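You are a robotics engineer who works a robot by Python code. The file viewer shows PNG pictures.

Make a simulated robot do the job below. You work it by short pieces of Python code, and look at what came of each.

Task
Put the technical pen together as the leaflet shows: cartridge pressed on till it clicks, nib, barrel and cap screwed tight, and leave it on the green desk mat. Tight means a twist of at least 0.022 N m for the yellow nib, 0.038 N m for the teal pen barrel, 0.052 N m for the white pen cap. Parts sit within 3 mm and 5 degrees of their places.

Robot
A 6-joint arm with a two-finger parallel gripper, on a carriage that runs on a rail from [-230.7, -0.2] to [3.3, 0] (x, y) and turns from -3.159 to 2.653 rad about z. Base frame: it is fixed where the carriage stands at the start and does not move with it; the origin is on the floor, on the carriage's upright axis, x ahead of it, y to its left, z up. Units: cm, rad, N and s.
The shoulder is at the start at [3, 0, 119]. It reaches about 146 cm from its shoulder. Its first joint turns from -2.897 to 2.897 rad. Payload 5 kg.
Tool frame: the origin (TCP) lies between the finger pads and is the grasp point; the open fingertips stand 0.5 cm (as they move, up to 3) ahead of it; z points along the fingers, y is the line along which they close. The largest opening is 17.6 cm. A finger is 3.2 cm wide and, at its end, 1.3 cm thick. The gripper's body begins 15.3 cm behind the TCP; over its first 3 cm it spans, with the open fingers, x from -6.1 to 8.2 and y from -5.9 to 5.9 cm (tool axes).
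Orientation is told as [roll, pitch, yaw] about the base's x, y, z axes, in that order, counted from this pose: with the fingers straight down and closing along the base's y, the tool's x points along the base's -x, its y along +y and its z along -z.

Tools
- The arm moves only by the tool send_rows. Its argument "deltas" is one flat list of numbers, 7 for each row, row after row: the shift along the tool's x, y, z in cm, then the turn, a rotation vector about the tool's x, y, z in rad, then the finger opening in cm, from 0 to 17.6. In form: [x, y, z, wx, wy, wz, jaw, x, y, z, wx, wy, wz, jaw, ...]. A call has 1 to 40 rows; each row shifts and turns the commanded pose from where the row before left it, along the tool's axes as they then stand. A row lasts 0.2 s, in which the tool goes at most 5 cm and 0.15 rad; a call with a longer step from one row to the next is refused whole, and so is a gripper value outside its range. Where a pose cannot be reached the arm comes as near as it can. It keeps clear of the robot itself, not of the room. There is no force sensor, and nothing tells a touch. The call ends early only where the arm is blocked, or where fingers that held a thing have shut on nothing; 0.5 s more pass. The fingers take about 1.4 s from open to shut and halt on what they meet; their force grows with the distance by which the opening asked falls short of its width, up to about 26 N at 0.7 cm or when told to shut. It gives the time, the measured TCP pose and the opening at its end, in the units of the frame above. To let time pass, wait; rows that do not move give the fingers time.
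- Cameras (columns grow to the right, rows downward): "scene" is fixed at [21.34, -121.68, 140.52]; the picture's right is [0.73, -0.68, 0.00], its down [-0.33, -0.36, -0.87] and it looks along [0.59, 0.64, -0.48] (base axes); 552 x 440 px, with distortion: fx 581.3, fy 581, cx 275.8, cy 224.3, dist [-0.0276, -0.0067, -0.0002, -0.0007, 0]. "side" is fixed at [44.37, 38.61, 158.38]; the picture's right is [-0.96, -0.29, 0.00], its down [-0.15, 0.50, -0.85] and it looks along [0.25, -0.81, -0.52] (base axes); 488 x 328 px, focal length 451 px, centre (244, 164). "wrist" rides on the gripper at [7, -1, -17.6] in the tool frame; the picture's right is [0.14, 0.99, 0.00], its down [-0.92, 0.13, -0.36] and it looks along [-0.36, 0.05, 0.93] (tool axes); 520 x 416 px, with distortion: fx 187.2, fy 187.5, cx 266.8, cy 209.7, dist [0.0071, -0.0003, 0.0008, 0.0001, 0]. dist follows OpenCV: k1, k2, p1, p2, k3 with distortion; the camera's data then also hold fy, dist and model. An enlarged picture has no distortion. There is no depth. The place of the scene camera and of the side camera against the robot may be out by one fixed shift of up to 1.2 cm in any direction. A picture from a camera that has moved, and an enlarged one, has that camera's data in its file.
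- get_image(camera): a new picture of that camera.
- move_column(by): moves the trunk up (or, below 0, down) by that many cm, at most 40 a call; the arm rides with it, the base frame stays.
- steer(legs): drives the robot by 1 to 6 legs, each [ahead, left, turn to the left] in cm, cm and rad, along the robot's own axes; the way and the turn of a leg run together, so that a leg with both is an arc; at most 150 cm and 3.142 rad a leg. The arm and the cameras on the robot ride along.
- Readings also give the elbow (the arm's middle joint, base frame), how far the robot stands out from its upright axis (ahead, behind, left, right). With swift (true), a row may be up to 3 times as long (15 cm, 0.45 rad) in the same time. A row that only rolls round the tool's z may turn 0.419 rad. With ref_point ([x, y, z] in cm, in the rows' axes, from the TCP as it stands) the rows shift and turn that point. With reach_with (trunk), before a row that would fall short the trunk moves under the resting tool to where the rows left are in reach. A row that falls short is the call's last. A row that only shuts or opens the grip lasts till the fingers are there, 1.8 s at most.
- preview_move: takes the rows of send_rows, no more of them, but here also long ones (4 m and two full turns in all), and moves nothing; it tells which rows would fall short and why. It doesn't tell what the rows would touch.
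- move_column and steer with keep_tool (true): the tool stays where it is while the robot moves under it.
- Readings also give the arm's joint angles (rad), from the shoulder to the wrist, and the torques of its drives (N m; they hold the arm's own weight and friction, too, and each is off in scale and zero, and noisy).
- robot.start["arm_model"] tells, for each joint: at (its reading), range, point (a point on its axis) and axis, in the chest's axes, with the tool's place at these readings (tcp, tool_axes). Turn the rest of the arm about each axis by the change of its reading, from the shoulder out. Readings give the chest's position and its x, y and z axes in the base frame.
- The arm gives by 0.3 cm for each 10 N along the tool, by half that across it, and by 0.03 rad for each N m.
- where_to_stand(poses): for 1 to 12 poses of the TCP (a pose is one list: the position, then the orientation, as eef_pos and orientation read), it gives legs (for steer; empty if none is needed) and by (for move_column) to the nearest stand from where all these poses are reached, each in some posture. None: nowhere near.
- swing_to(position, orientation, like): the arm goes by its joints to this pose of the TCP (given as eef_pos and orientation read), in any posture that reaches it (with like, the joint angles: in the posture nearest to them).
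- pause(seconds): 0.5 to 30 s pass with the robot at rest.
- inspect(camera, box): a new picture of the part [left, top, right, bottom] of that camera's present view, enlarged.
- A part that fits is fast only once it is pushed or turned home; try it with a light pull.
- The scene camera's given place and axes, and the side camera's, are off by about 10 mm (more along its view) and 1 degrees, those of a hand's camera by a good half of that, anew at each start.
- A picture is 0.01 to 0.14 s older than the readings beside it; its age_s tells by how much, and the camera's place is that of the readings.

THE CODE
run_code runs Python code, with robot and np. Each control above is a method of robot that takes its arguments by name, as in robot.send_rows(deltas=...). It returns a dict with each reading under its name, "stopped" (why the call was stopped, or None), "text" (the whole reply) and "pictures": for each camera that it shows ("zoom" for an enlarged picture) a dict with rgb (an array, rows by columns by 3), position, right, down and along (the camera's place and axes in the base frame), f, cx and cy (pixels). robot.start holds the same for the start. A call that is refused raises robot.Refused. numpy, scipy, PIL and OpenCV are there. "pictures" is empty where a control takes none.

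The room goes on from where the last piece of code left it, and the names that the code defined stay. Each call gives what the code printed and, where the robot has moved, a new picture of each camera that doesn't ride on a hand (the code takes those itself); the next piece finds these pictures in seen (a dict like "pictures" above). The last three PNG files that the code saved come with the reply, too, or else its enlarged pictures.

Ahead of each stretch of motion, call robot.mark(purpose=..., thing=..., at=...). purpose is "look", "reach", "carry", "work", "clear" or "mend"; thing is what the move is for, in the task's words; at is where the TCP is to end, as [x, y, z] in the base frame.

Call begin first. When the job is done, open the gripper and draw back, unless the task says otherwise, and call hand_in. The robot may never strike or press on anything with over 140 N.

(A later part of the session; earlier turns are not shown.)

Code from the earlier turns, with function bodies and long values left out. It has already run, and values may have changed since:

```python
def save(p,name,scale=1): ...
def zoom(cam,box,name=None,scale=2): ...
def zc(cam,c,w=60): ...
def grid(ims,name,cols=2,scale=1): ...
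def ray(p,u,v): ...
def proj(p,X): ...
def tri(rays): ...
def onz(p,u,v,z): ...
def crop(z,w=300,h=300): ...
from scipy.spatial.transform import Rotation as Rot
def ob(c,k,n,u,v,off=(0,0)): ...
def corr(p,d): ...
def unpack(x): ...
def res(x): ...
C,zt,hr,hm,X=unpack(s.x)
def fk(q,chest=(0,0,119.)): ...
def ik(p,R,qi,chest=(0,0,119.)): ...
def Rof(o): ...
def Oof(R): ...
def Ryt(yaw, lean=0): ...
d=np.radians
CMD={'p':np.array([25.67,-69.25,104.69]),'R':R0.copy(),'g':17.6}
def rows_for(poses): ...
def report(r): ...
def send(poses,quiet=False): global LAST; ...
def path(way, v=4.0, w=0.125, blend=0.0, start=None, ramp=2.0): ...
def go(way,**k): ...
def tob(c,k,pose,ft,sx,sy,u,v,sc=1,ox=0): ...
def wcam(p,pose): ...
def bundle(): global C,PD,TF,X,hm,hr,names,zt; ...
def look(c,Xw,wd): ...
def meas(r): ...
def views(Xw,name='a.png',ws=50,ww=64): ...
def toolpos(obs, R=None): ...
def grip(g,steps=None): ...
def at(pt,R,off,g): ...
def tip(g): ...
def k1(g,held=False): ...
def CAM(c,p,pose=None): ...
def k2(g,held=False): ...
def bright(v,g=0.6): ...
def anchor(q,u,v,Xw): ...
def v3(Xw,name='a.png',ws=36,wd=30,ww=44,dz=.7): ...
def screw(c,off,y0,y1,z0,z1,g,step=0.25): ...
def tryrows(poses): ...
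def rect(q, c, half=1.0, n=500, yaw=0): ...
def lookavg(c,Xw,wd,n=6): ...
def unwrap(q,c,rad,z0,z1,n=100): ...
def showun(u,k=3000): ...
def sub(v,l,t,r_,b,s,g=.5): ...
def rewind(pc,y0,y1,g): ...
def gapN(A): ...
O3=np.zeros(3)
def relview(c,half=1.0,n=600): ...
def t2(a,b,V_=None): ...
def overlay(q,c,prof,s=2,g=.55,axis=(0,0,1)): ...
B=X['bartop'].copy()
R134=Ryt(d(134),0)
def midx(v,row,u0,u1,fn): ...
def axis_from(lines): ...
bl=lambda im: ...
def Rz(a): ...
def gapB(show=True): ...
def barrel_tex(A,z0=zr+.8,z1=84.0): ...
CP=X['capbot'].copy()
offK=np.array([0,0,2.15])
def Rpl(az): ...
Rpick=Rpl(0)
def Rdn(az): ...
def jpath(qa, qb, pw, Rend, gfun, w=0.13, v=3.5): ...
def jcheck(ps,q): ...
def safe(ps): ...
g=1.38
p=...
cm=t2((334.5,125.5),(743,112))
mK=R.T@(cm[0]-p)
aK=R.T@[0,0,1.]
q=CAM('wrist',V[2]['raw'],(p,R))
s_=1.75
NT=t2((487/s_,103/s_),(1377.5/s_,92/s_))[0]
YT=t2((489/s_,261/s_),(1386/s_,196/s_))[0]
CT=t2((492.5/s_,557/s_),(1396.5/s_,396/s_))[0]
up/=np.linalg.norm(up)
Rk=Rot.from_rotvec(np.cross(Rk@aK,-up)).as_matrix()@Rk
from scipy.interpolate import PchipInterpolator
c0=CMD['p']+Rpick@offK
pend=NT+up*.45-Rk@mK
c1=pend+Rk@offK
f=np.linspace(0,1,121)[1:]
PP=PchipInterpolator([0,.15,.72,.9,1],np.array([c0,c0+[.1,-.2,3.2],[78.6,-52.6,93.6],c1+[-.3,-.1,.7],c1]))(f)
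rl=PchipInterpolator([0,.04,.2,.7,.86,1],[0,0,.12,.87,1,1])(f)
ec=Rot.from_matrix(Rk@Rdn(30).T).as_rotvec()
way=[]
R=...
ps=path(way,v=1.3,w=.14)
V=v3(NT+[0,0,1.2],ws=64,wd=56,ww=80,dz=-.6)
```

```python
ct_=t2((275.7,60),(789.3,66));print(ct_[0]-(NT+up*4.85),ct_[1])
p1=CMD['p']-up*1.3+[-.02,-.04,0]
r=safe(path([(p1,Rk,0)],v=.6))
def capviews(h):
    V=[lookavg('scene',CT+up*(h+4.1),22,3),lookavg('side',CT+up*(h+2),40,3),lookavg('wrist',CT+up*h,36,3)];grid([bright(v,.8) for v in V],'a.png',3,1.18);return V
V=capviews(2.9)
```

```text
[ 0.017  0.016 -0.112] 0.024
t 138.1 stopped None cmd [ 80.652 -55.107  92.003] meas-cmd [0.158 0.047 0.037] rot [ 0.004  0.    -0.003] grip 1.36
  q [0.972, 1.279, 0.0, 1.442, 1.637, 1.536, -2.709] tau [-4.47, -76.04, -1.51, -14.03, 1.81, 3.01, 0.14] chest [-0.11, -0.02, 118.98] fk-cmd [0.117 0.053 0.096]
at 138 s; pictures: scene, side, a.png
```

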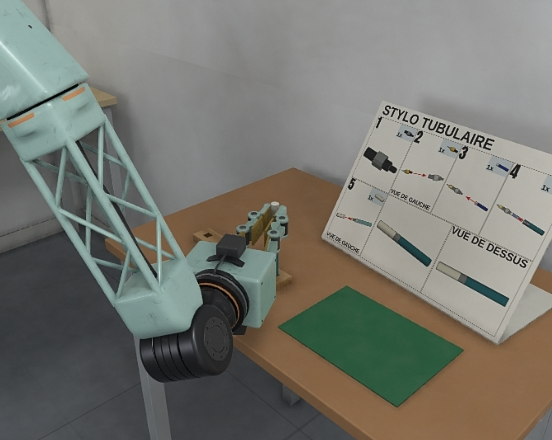

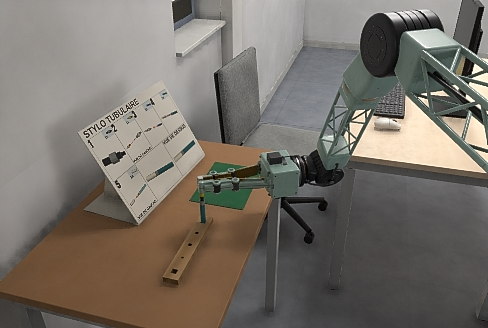

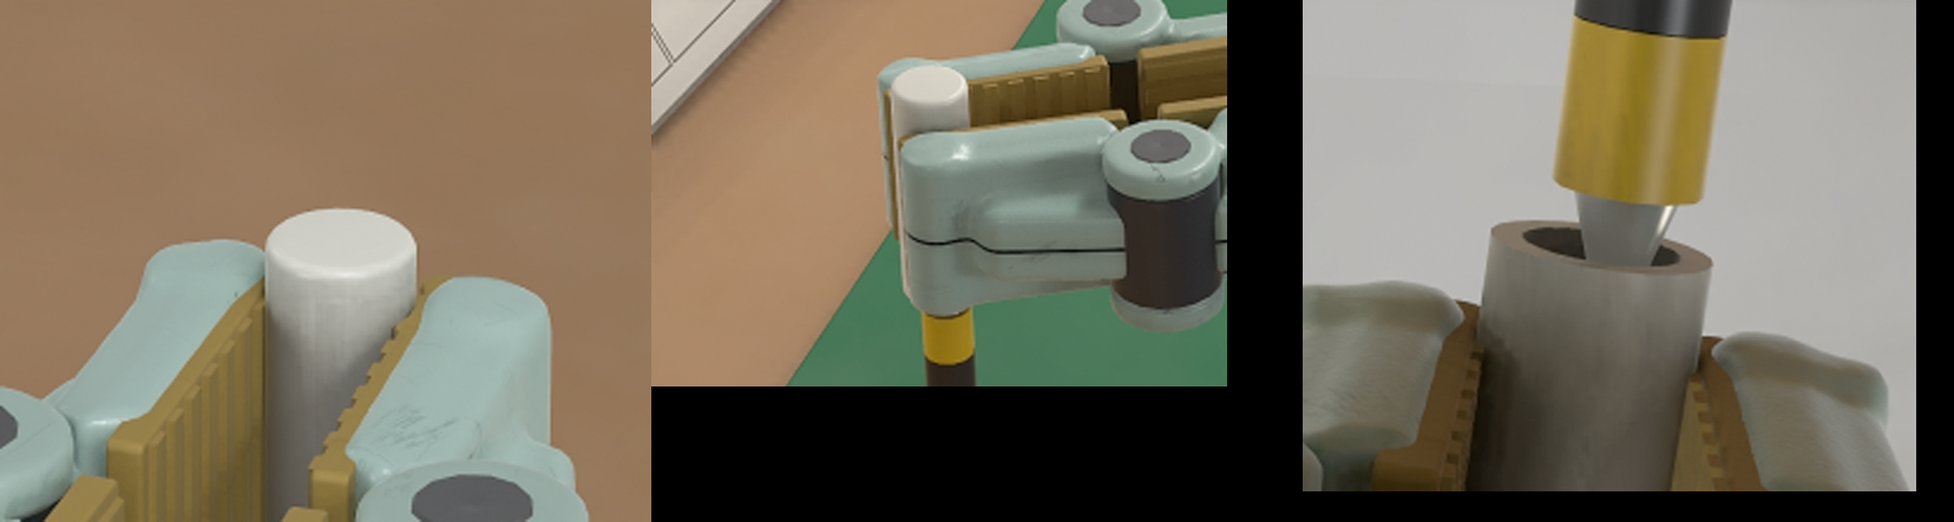

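```python
s_=1.18
def capoff(a,b,mouth,ytop,h):
    c_=t2((a[0]/s_,a[1]/s_),(b[0]/s_,b[1]/s_));o_=c_[0]-CT;o_=o_-up*(o_@up);print('top offset',o_,'height',(c_[0]-CT)@up-4.35,c_[1])
    q=anchor(V[2],ytop[0]/s_-1104,ytop[1]/s_,YT);o,dd=ray(q,mouth[0]/s_-1104,mouth[1]/s_)
    z_=CMD['R'][:,2];m_=o+dd*((c_[0]-o)@z_)/(dd@z_);e_=m_-YT;print('mouth - yellow top',e_,'tool y,z',e_@CMD['R'][:,1],e_@z_)
    return o_,e_
o_,e_=capoff((341,241),(929.5,87),(1602,247),(1628.5,187),2.9)
print('yellow side',proj(V[1],YT-up*.6)*s_+[552*s_,0])
```

```text
top offset [ 0.101 -0.071 -0.001] height 2.831800253355044 0.021
shift [ 0.038 -0.043 -0.054]
mouth - yellow top [ 0.096 -0.072  0.398] tool y,z -0.10658880620363982 0.0440444691278162
yellow side [949.047 329.654]
at 138 s; pictures: none, as the robot has not moved
```

```python
p1=CMD['p']+[-.1,.07,0]
r=safe(path([(p1-up*.22,Rk,0),(p1-up*.52,Rk,0)],v=.2))
V=capviews(2.35)
```

```text
t 139.2 stopped None cmd [ 80.55  -55.035  91.483] meas-cmd [ 0.08   0.015 -0.023] rot [ 0.003 -0.001 -0.001] grip 1.36
  q [0.972, 1.286, 0.0, 1.442, 1.637, 1.536, -2.716] tau [-2.91, -77.78, -2.72, -12.56, 1.71, 2.76, 0.2] chest [-0.13, -0.01, 118.98] fk-cmd [ 0.112  0.139 -0.009]
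at 139 s; pictures: scene, side, a.png
```

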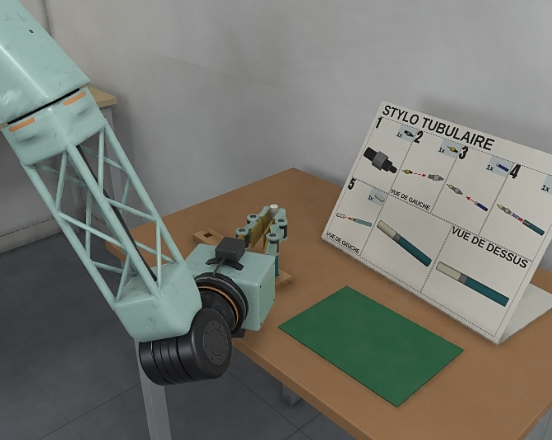

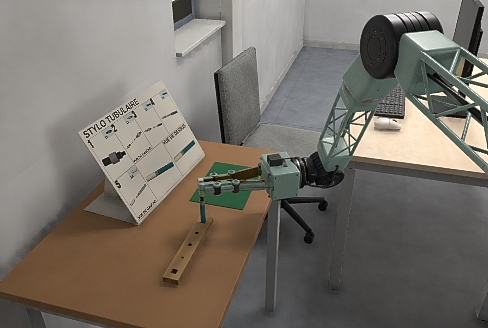

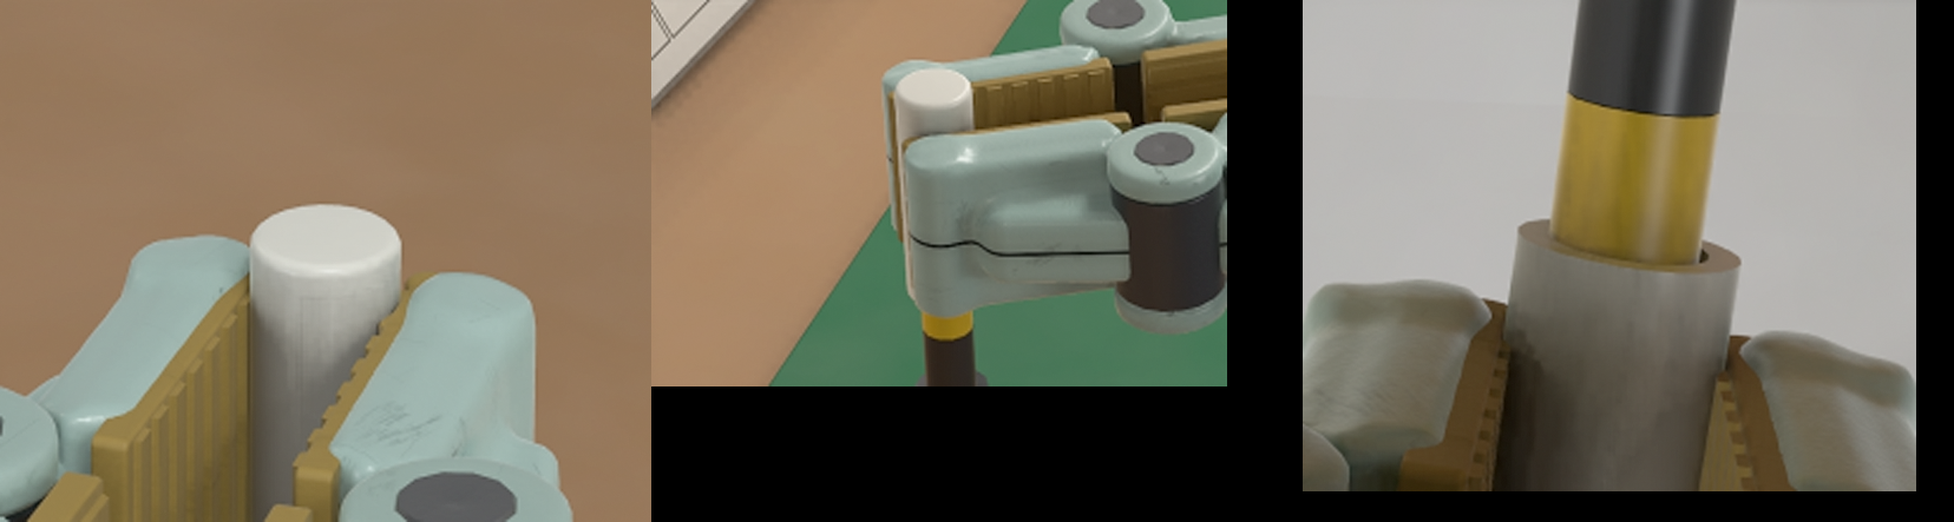

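```python
r=safe(path([(CMD['p']-up*1.9,Rk,0)],v=.45))
V=capviews(.45)
```

```text
t 141.0 stopped None cmd [ 80.543 -55.03   89.583] meas-cmd [0.087 0.07  0.017] rot [ 0.003  0.    -0.004] grip 1.36
  q [0.974, 1.312, 0.0, 1.426, 1.639, 1.536, -2.726] tau [-4.06, -76.54, -2.17, -12.16, 1.71, 2.84, 0.29] chest [-0.13, -0.01, 118.99] fk-cmd [-0.003 -0.013  0.016]
at 141 s; pictures: scene, side, a.png
```

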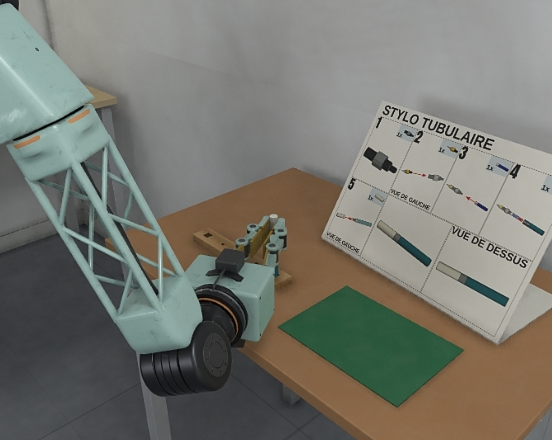

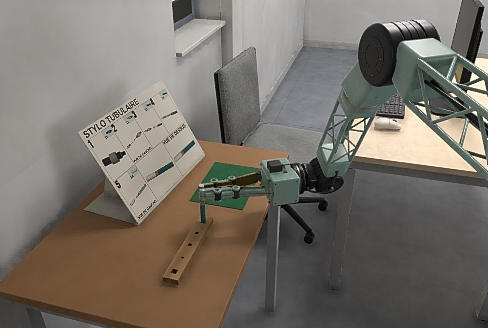

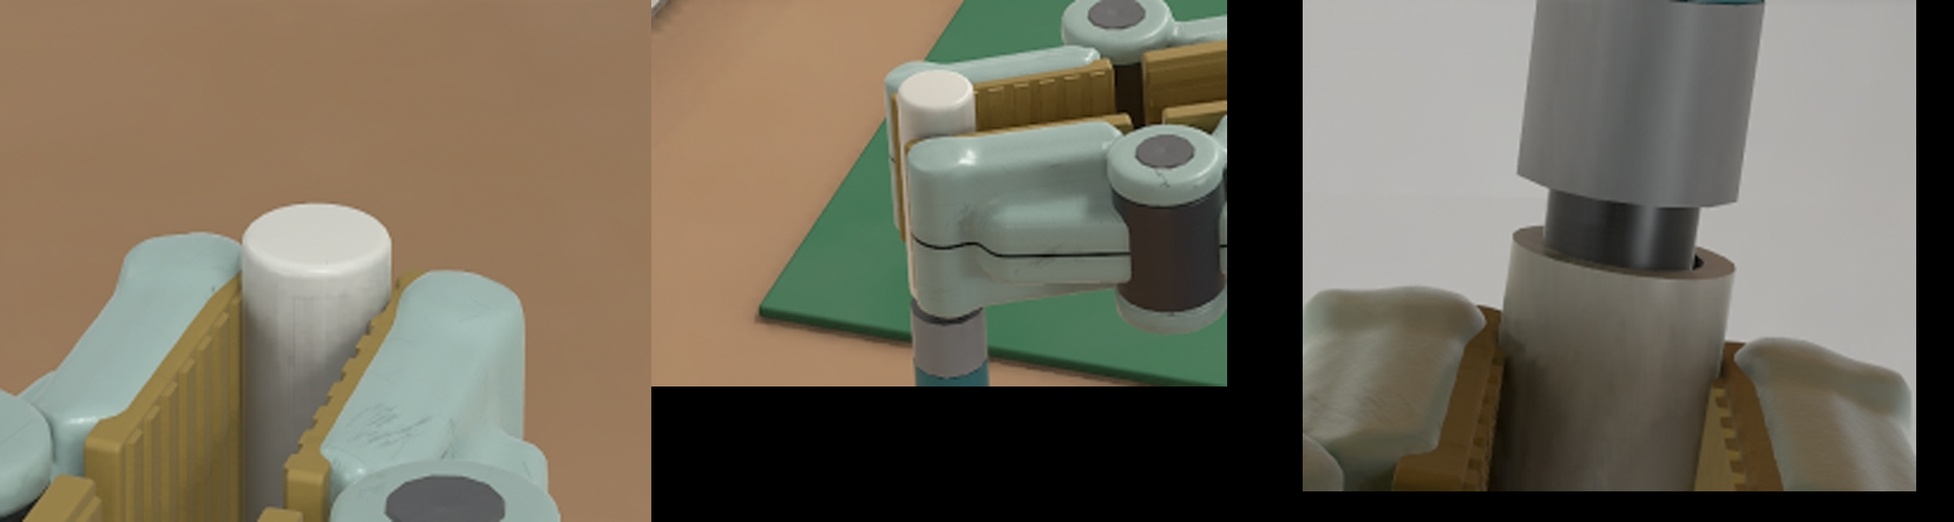

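```python
c0=CMD['p']+Rk@offK;c1=np.array([82.44,-54.0,89.45])
f=np.linspace(0,1,61)[1:];way=[]
for s in f:
    R=Rot.from_rotvec(ec*(1-s)).as_matrix()@Ryt(d(30+104*s**1.5),d(90*(1-s)));way.append((c0+(c1-c0)*s-R@offK,R,3.2))
ps=[(CMD['p'],CMD['R'],3.2)]+path(way,v=2,w=.125);print(len(ps));print(jcheck(ps,np.array(LAST['joint angles']))[::2]);print(tryrows(ps))
```

```text
23
[[  0.974   1.312   0.      1.424   1.635   1.535  -2.727   0.     83.054 -53.58   89.563]
 [  0.972   1.266   0.      1.421   1.55    1.444  -2.674   0.     83.038 -53.561  89.467]
 [  0.953   1.216   0.      1.33    1.321   1.344  -2.521   0.     82.957 -53.509  89.303]
 [  0.918   1.202   0.      1.193   1.075   1.333  -2.379   0.     82.844 -53.473  89.165]
 [  0.872   1.208   0.      1.046   0.848   1.377  -2.292   0.     82.717 -53.469  89.049]
 [  0.82    1.219   0.      0.919   0.65    1.435  -2.276   0.     82.594 -53.502  88.952]
 [  0.766   1.22    0.      0.842   0.477   1.465  -2.326   0.     82.489 -53.567  88.873]
 [  0.714   1.197   0.      0.842   0.325   1.435  -2.427   0.     82.413 -53.659  88.81 ]
 [  0.667   1.149   0.      0.917   0.196   1.337  -2.556   0.     82.374 -53.764  88.761]
 [  0.629   1.085   0.      1.043   0.094   1.182  -2.697   0.     82.374 -53.869  88.727]
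 [  0.604   1.019   0.      1.19    0.022   0.991  -2.85    0.     82.41  -53.962  88.706]
 [  0.597   0.987   0.      1.265  -0.      0.889  -2.936   0.     82.44  -54.     88.7  ]]
every row is in reach
at 141 s; pictures: scene, side
```

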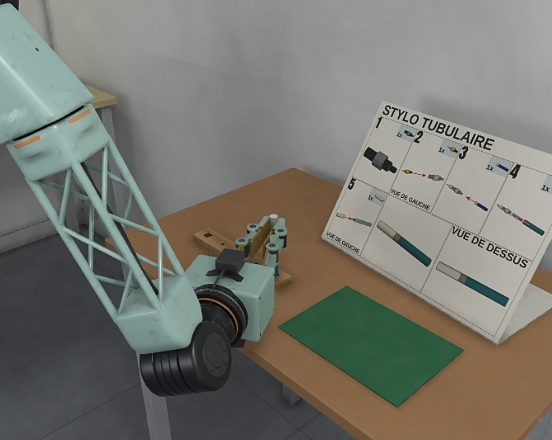

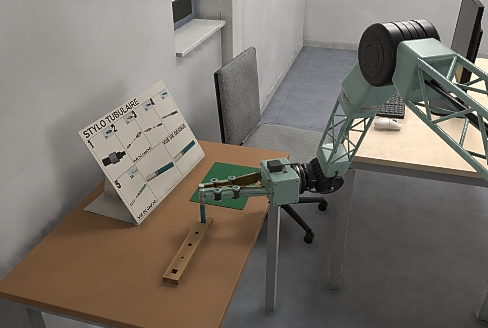

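```python
ps=[(p_,R_,4.0 if i<len(ps)-2 else (3.3 if i==len(ps)-2 else 2.6)) for i,(p_,R_,g_) in enumerate(ps)]
robot.mark(purpose='reach',thing='white pen cap',at=list(ps[-1][0]))
r=safe(ps)
V=v3(CT+[0,0,1.4],ws=50,wd=40,dz=1)
```

```text
t 146.5 stopped None cmd [ 82.44 -54.    91.6 ] meas-cmd [ 0.06 -0.05  0.04] rot [ 0.006 -0.004  0.004] grip 2.55
  q [0.599, 0.988, 0.0, 1.265, 0.009, 0.888, -2.948] tau [-3.95, -75.14, -0.67, -20.04, 0.55, 0.01, 0.0] chest [-0.15, -0.02, 118.98] fk-cmd [ 0.053  0.029 -0.093]
at 147 s; pictures: scene, side, a.png
```

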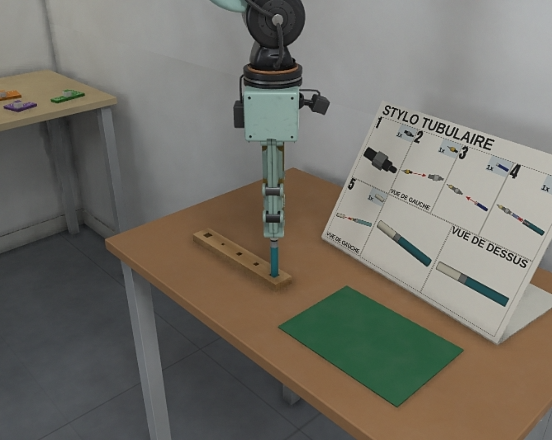

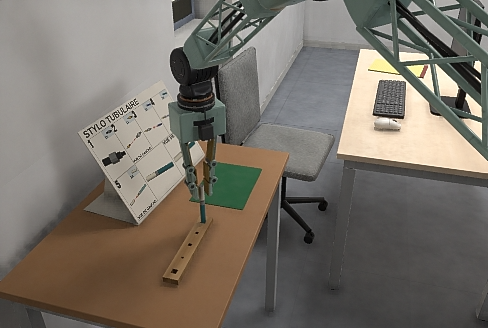

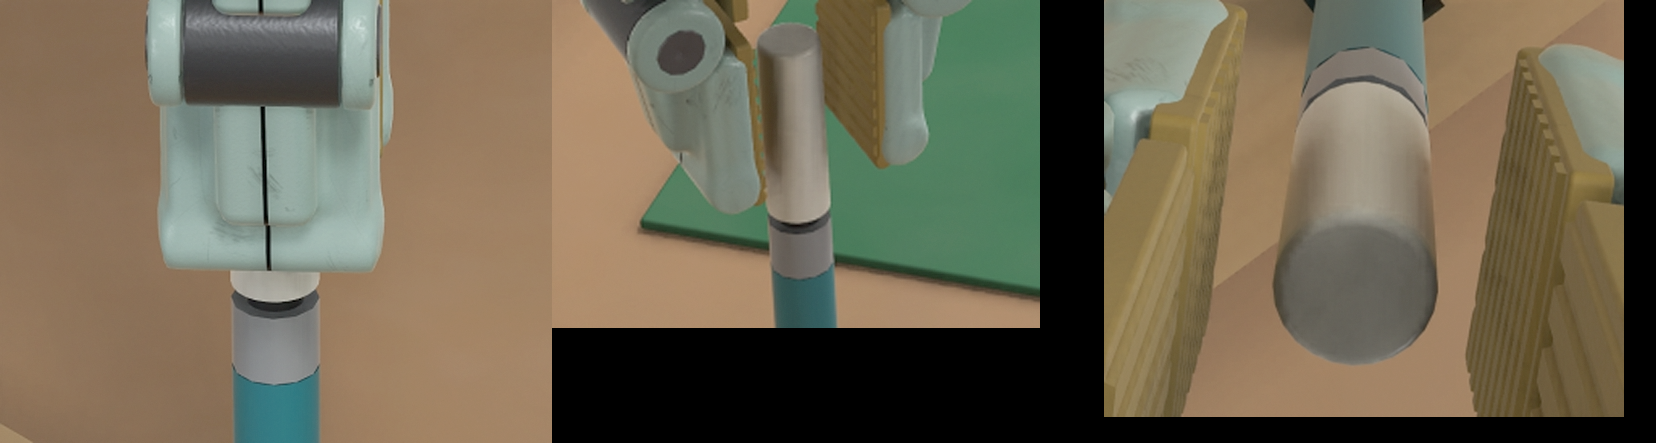

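```python
c4=np.array([82.42,-53.99,0])
def capgap():
    return lookavg('scene',CT+[0,0,-.3],22,4)
GG=[capgap()]
robot.mark(purpose='work',thing='white pen cap',at=[c4[0],c4[1],91.3])
r=safe([(c4+[0,0,91.6],R134,1.9),(c4+[0,0,91.6],R134,0)]+screw(c4,O3,134,110,91.58,91.38,0,.14)+screw(c4,O3,110,-202,91.38,91.27,0,.35))
GG.append(capgap());grid([bright(g_,.8) for g_ in GG],'a.png',2,1.5)
```

```text
t 151.9 stopped None cmd [ 82.42 -53.99  91.27] meas-cmd [-0.01  0.    0.15] rot [ 0.004 -0.002 -0.004] grip 1.27
  q [0.599, 0.99, 0.0, 1.265, 0.003, 0.888, 2.929] tau [-4.32, -71.85, -1.85, -19.02, 0.66, -0.42, -0.03] chest [-0.15, -0.0, 118.99] fk-cmd [-0.059 -0.076  0.054]
at 152 s; pictures: scene, side, a.png
```

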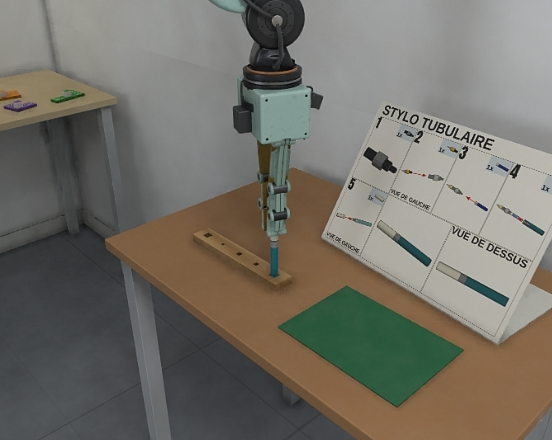

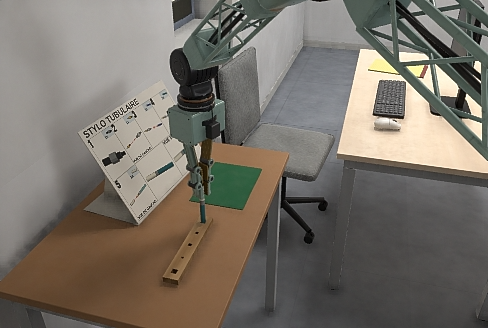

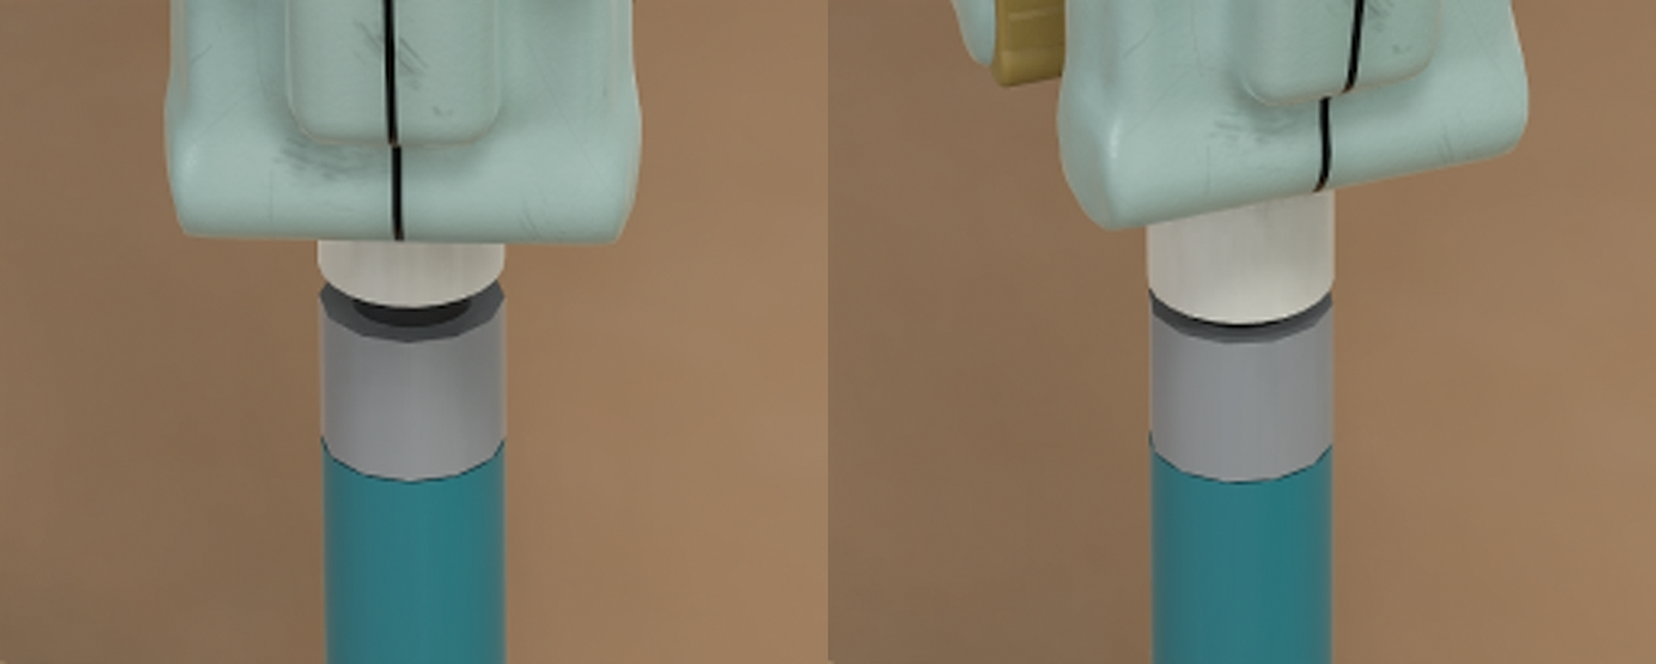

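```python
r=safe([(c4+[0,0,91.45],Ryt(d(-202),0),0)]+rewind(c4+[0,0,91.55],-202,134,2.6))
r=safe([(c4+[0,0,91.55],R134,0)]+screw(c4,O3,134,110,91.53,91.33,0,.14)+screw(c4,O3,110,-202,91.33,91.2,0,.35))
GG.append(capgap());grid([bright(g_,.8) for g_ in GG[-2:]],'a.png',2,1.5)
```

```text
t 156.4 stopped None cmd [ 82.42 -53.99  91.55] meas-cmd [-0.11  0.04 -0.09] rot [ 0.002 -0.002  0.009] grip 2.65
  q [0.599, 0.986, 0.0, 1.267, 0.005, 0.887, -2.95] tau [-4.31, -76.43, -1.56, -20.66, 0.61, -0.07, 0.04] chest [-0.14, -0.0, 118.98] fk-cmd [-0.011 -0.049  0.07 ]
t 161.6 stopped None cmd [ 82.42 -53.99  91.2 ] meas-cmd [ 0.1  -0.01  0.05] rot [ 0.006  0.001 -0.003] grip 1.41
  q [0.599, 0.993, 0.0, 1.26, 0.007, 0.894, 2.925] tau [-4.07, -71.54, -0.8, -18.71, 0.37, -0.27, -0.02] chest [-0.15, -0.0, 118.99] fk-cmd [0.012 0.001 0.033]
at 162 s; pictures: scene, side, a.png
```

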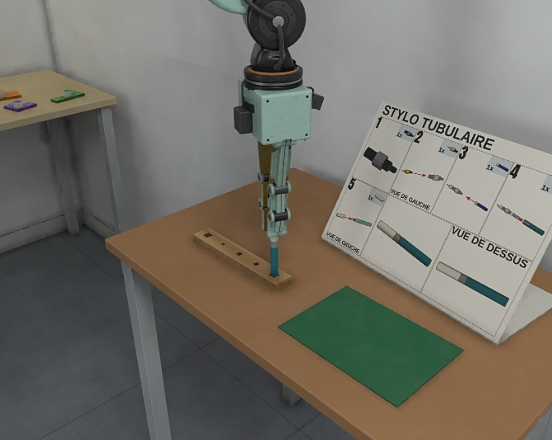

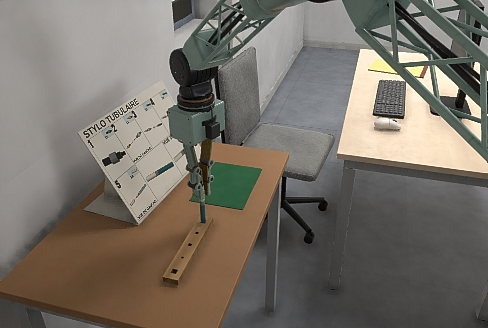

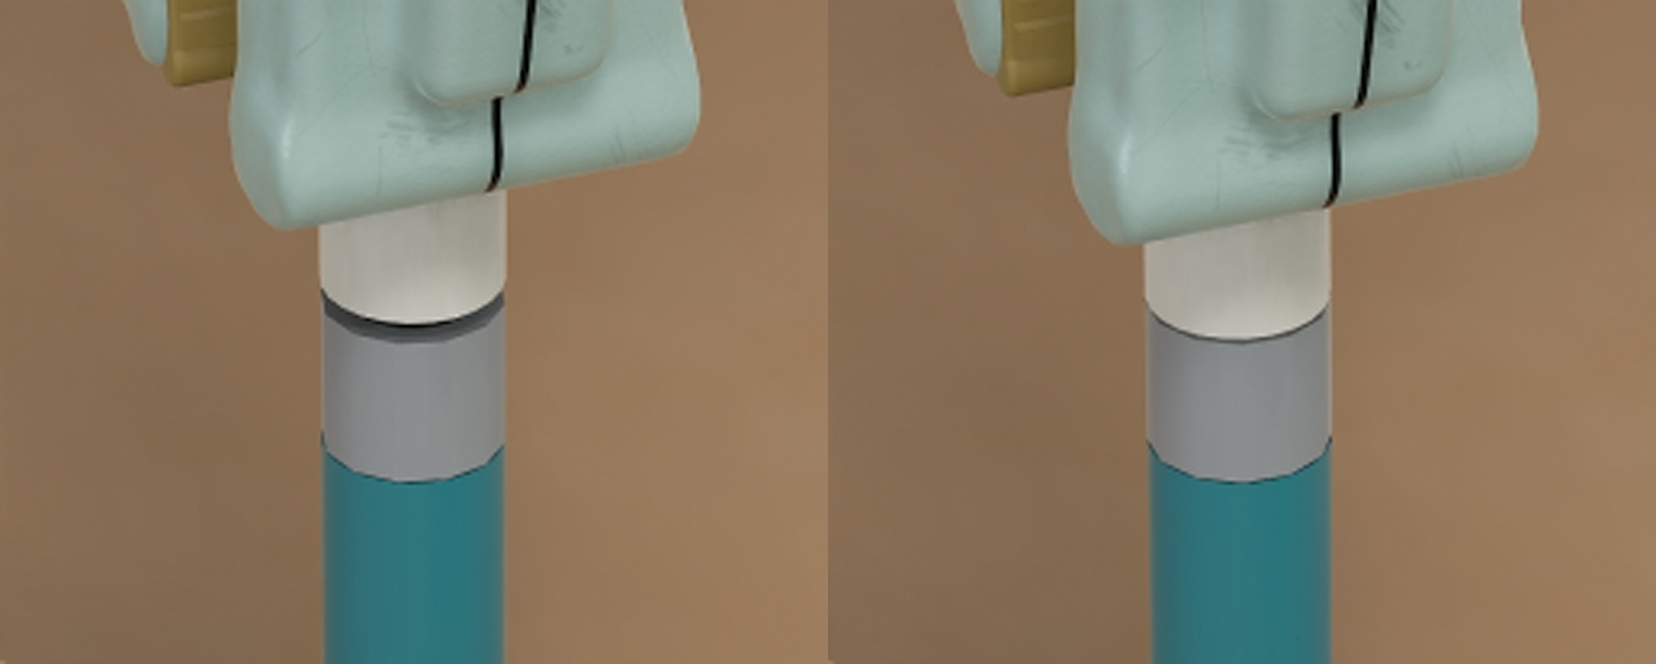

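```python
offE=np.array([1.05,0,0])
n=18
ps=[(c4+[0,0,91.38],Ryt(d(-202),0),0),(c4+[0,0,91.38],Ryt(d(-202),0),2.7)]
for i in range(1,n+1):
    f=i/n;k=np.clip((f-.55)/.45,0,1);ps.append((c4+[0,0,91.38+.1*min(1,f*3)]-R134@offE*k**1.0*0-Ryt(d(-202+336*f),0)@offE*k*.0,Ryt(d(-202+336*f),0),2.7))
# wind back quickly, then slide along the gap during the last, slower part of the turn
ps=ps[:2]+rewind(c4+[0,0,91.48],-202,102,2.7)[1:]+[at(c4+[0,0,91.48],Ryt(d(102+8*i),0),offE*i/4,2.7) for i in range(1,5)]
ps.append((ps[-1][0],R134,0))
robot.mark(purpose='work',thing='white pen cap',at=list(at(c4+[0,0,91.4],Ryt(d(20),0),offE,0)[0]))
r=safe(ps)
GG.append(capgap());RV=[relview(CT+[0,0,0],1.25)]
z_g=CMD['p'][2]
r=safe(screw(c4,offE,134,118,z_g,z_g-.3,0,.14)+screw(c4,offE,118,59,z_g-.3,z_g-.6,0,.148))
GG.append(capgap());RV.append(relview(CT,1.25))
grid([bright(g_,.8) for g_ in GG[-2:]],'a.png',2,1.4);grid(RV,'b.png',2,1.3)
```

```text
t 167.5 stopped None cmd [ 81.691 -53.235  91.48 ] meas-cmd [ 0.049 -0.065 -0.03 ] rot [ 0.005 -0.004  0.002] grip 1.35
  q [0.597, 0.976, 0.0, 1.3, 0.007, 0.867, -2.943] tau [-3.43, -73.84, -2.79, -19.44, 0.53, 0.03, 0.17] chest [-0.13, -0.01, 118.99] fk-cmd [-0.003 -0.023 -0.183]
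t 169.7 stopped None cmd [ 82.961 -53.09   90.88 ] meas-cmd [0.029 0.05  0.44 ] rot [-0.002 -0.002  0.002] grip 1.35
  q [0.585, 0.99, 0.0, 1.269, -0.002, 0.883, -1.614] tau [-3.68, -67.57, -1.53, -17.21, 0.51, -0.18, 0.1] chest [-0.17, -0.0, 118.99] fk-cmd [0.014 0.071 0.287]
at 170 s; pictures: scene, side, a.png, b.png
```

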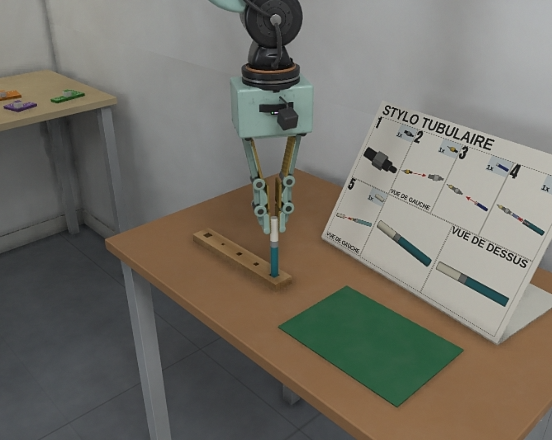

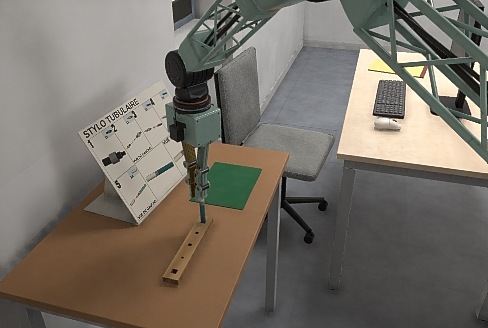

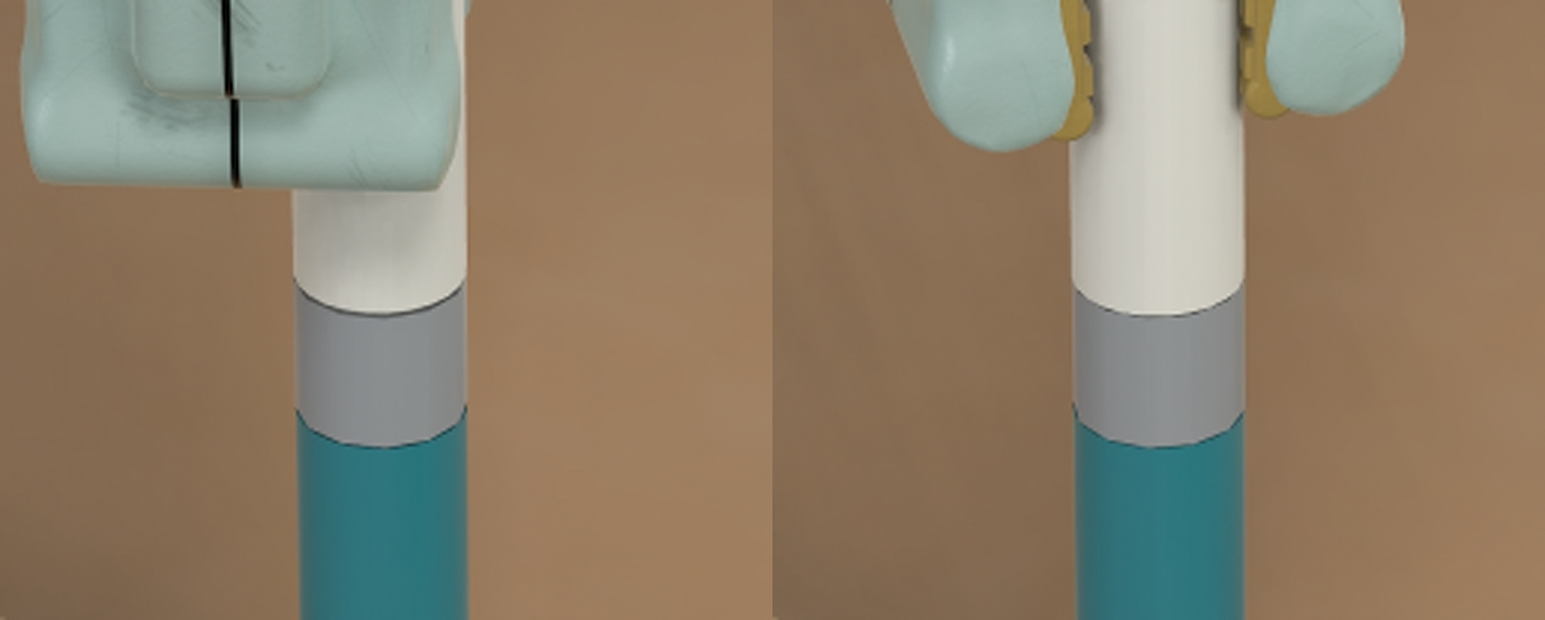

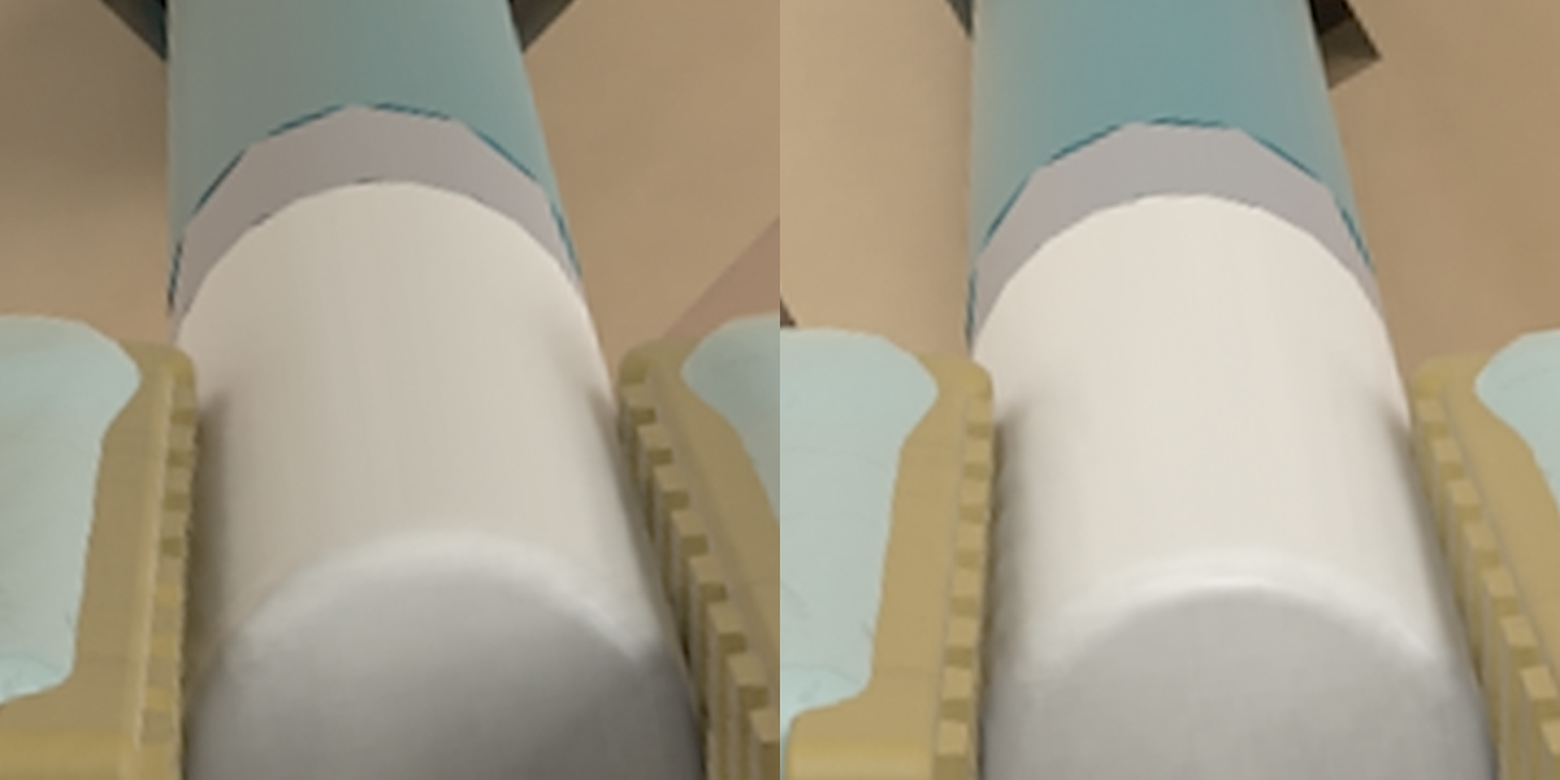

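```python
r=safe([at(c4+[0,0,z_g-.85],Ryt(d(59),0),offE,0)]+screw(c4,offE,59,19,z_g-1.05,z_g-1.12,0,.12))
GG.append(capgap());RV.append(relview(CT,1.25))
grid([bright(g_,.8) for g_ in GG[-2:]],'a.png',2,1.2);grid(RV[-2:],'b.png',2,1.3)
```

```text
t 171.4 stopped None cmd [ 83.413 -53.648  90.36 ] meas-cmd [-0.023 -0.192  0.89 ] rot [ 0.003 -0.004  0.002] grip 1.35
  q [0.59, 1.0, 0.0, 1.243, 0.003, 0.897, -0.929] tau [-4.91, -57.08, -1.17, -12.36, 0.67, -0.24, 0.12] chest [-0.1, 0.06, 119.03] fk-cmd [ 0.031 -0.106  0.908]
at 171 s; pictures: scene, side, a.png, b.png
```

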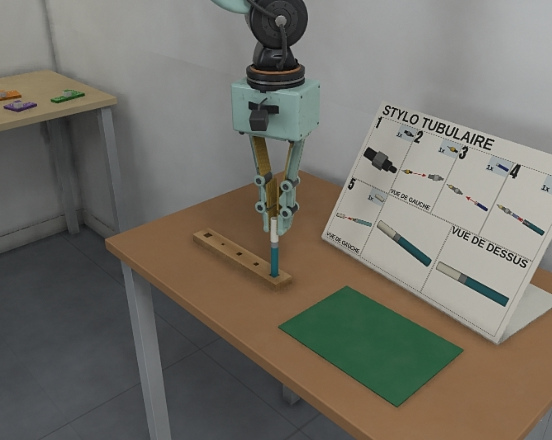

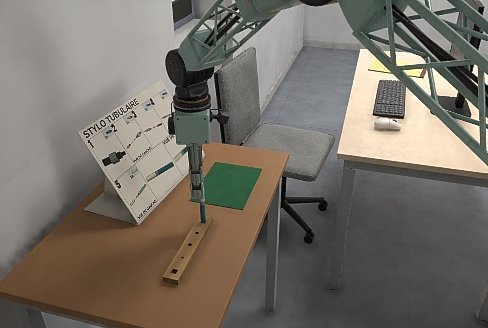

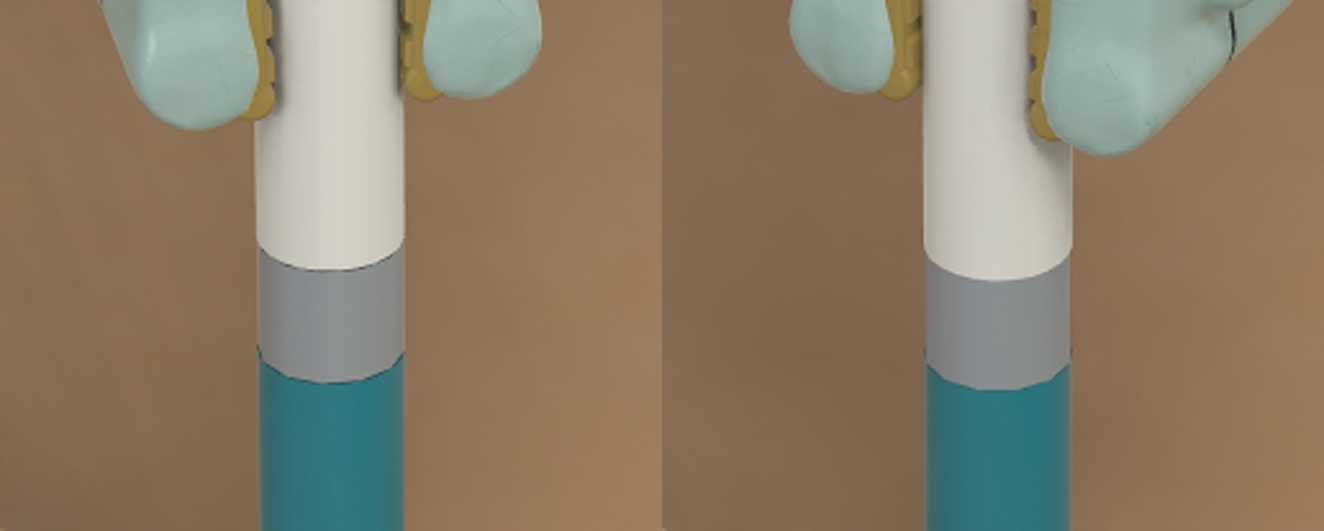

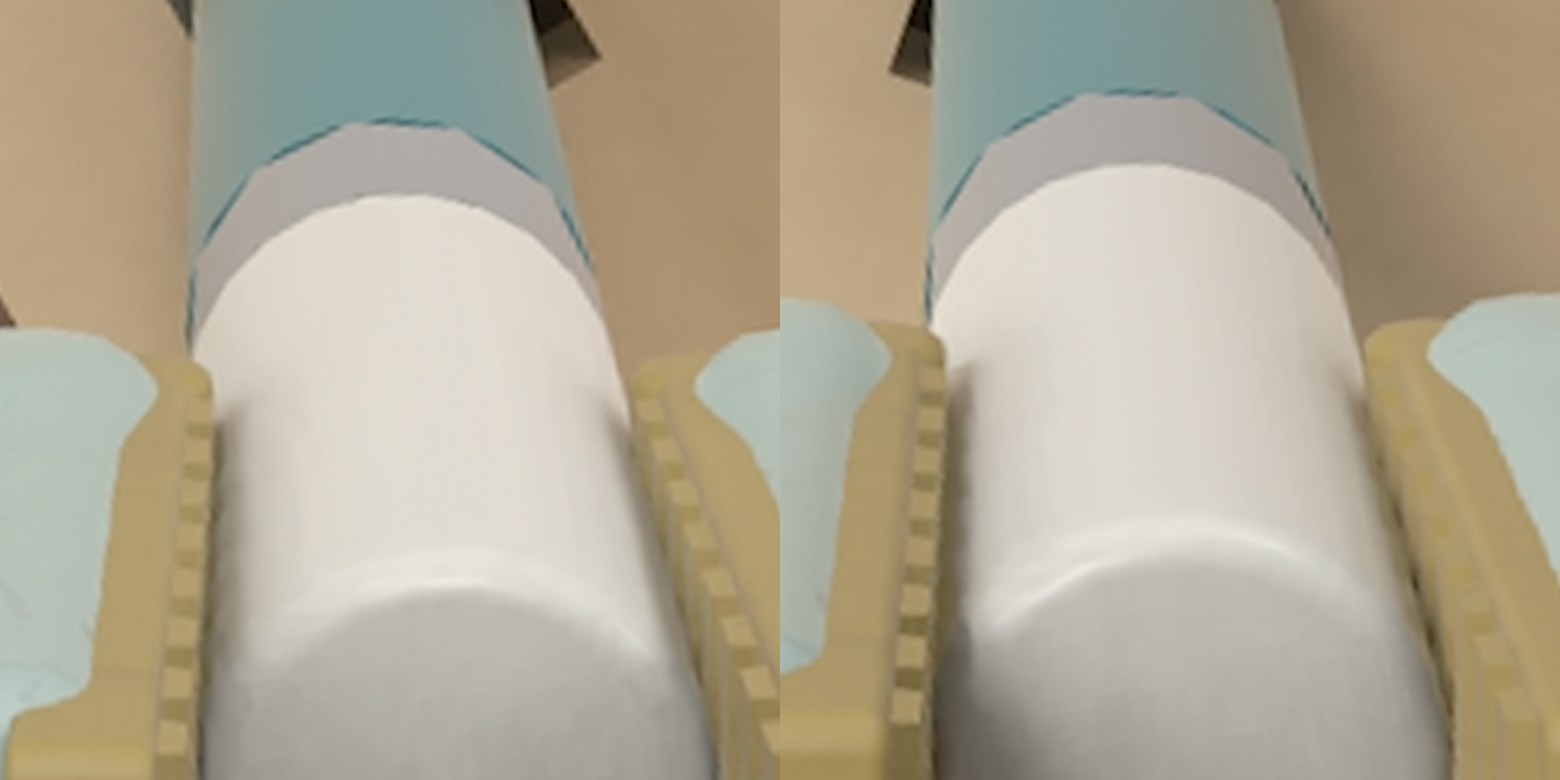

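```python
r=safe(screw(c4,offE,19,-26,z_g-1.14,z_g-1.2,0,.135))
GG.append(capgap());RV.append(relview(CT,1.25))
grid([bright(g_,.8) for g_ in GG[-2:]],'a.png',2,1.2);grid(RV[-2:],'b.png',2,1.3)
```

```text
t 173.1 stopped None cmd [ 83.364 -54.45   90.28 ] meas-cmd [ 0.066 -0.06   0.99 ] rot [ 0.011  0.001 -0.   ] grip 1.35
  q [0.599, 1.012, 0.0, 1.216, 0.009, 0.92, -0.148] tau [-4.73, -56.89, -1.17, -12.39, 0.83, -0.64, -0.07] chest [-0.12, 0.06, 119.03] fk-cmd [ 0.087 -0.166  0.899]
at 173 s; pictures: scene, side, a.png, b.png
```

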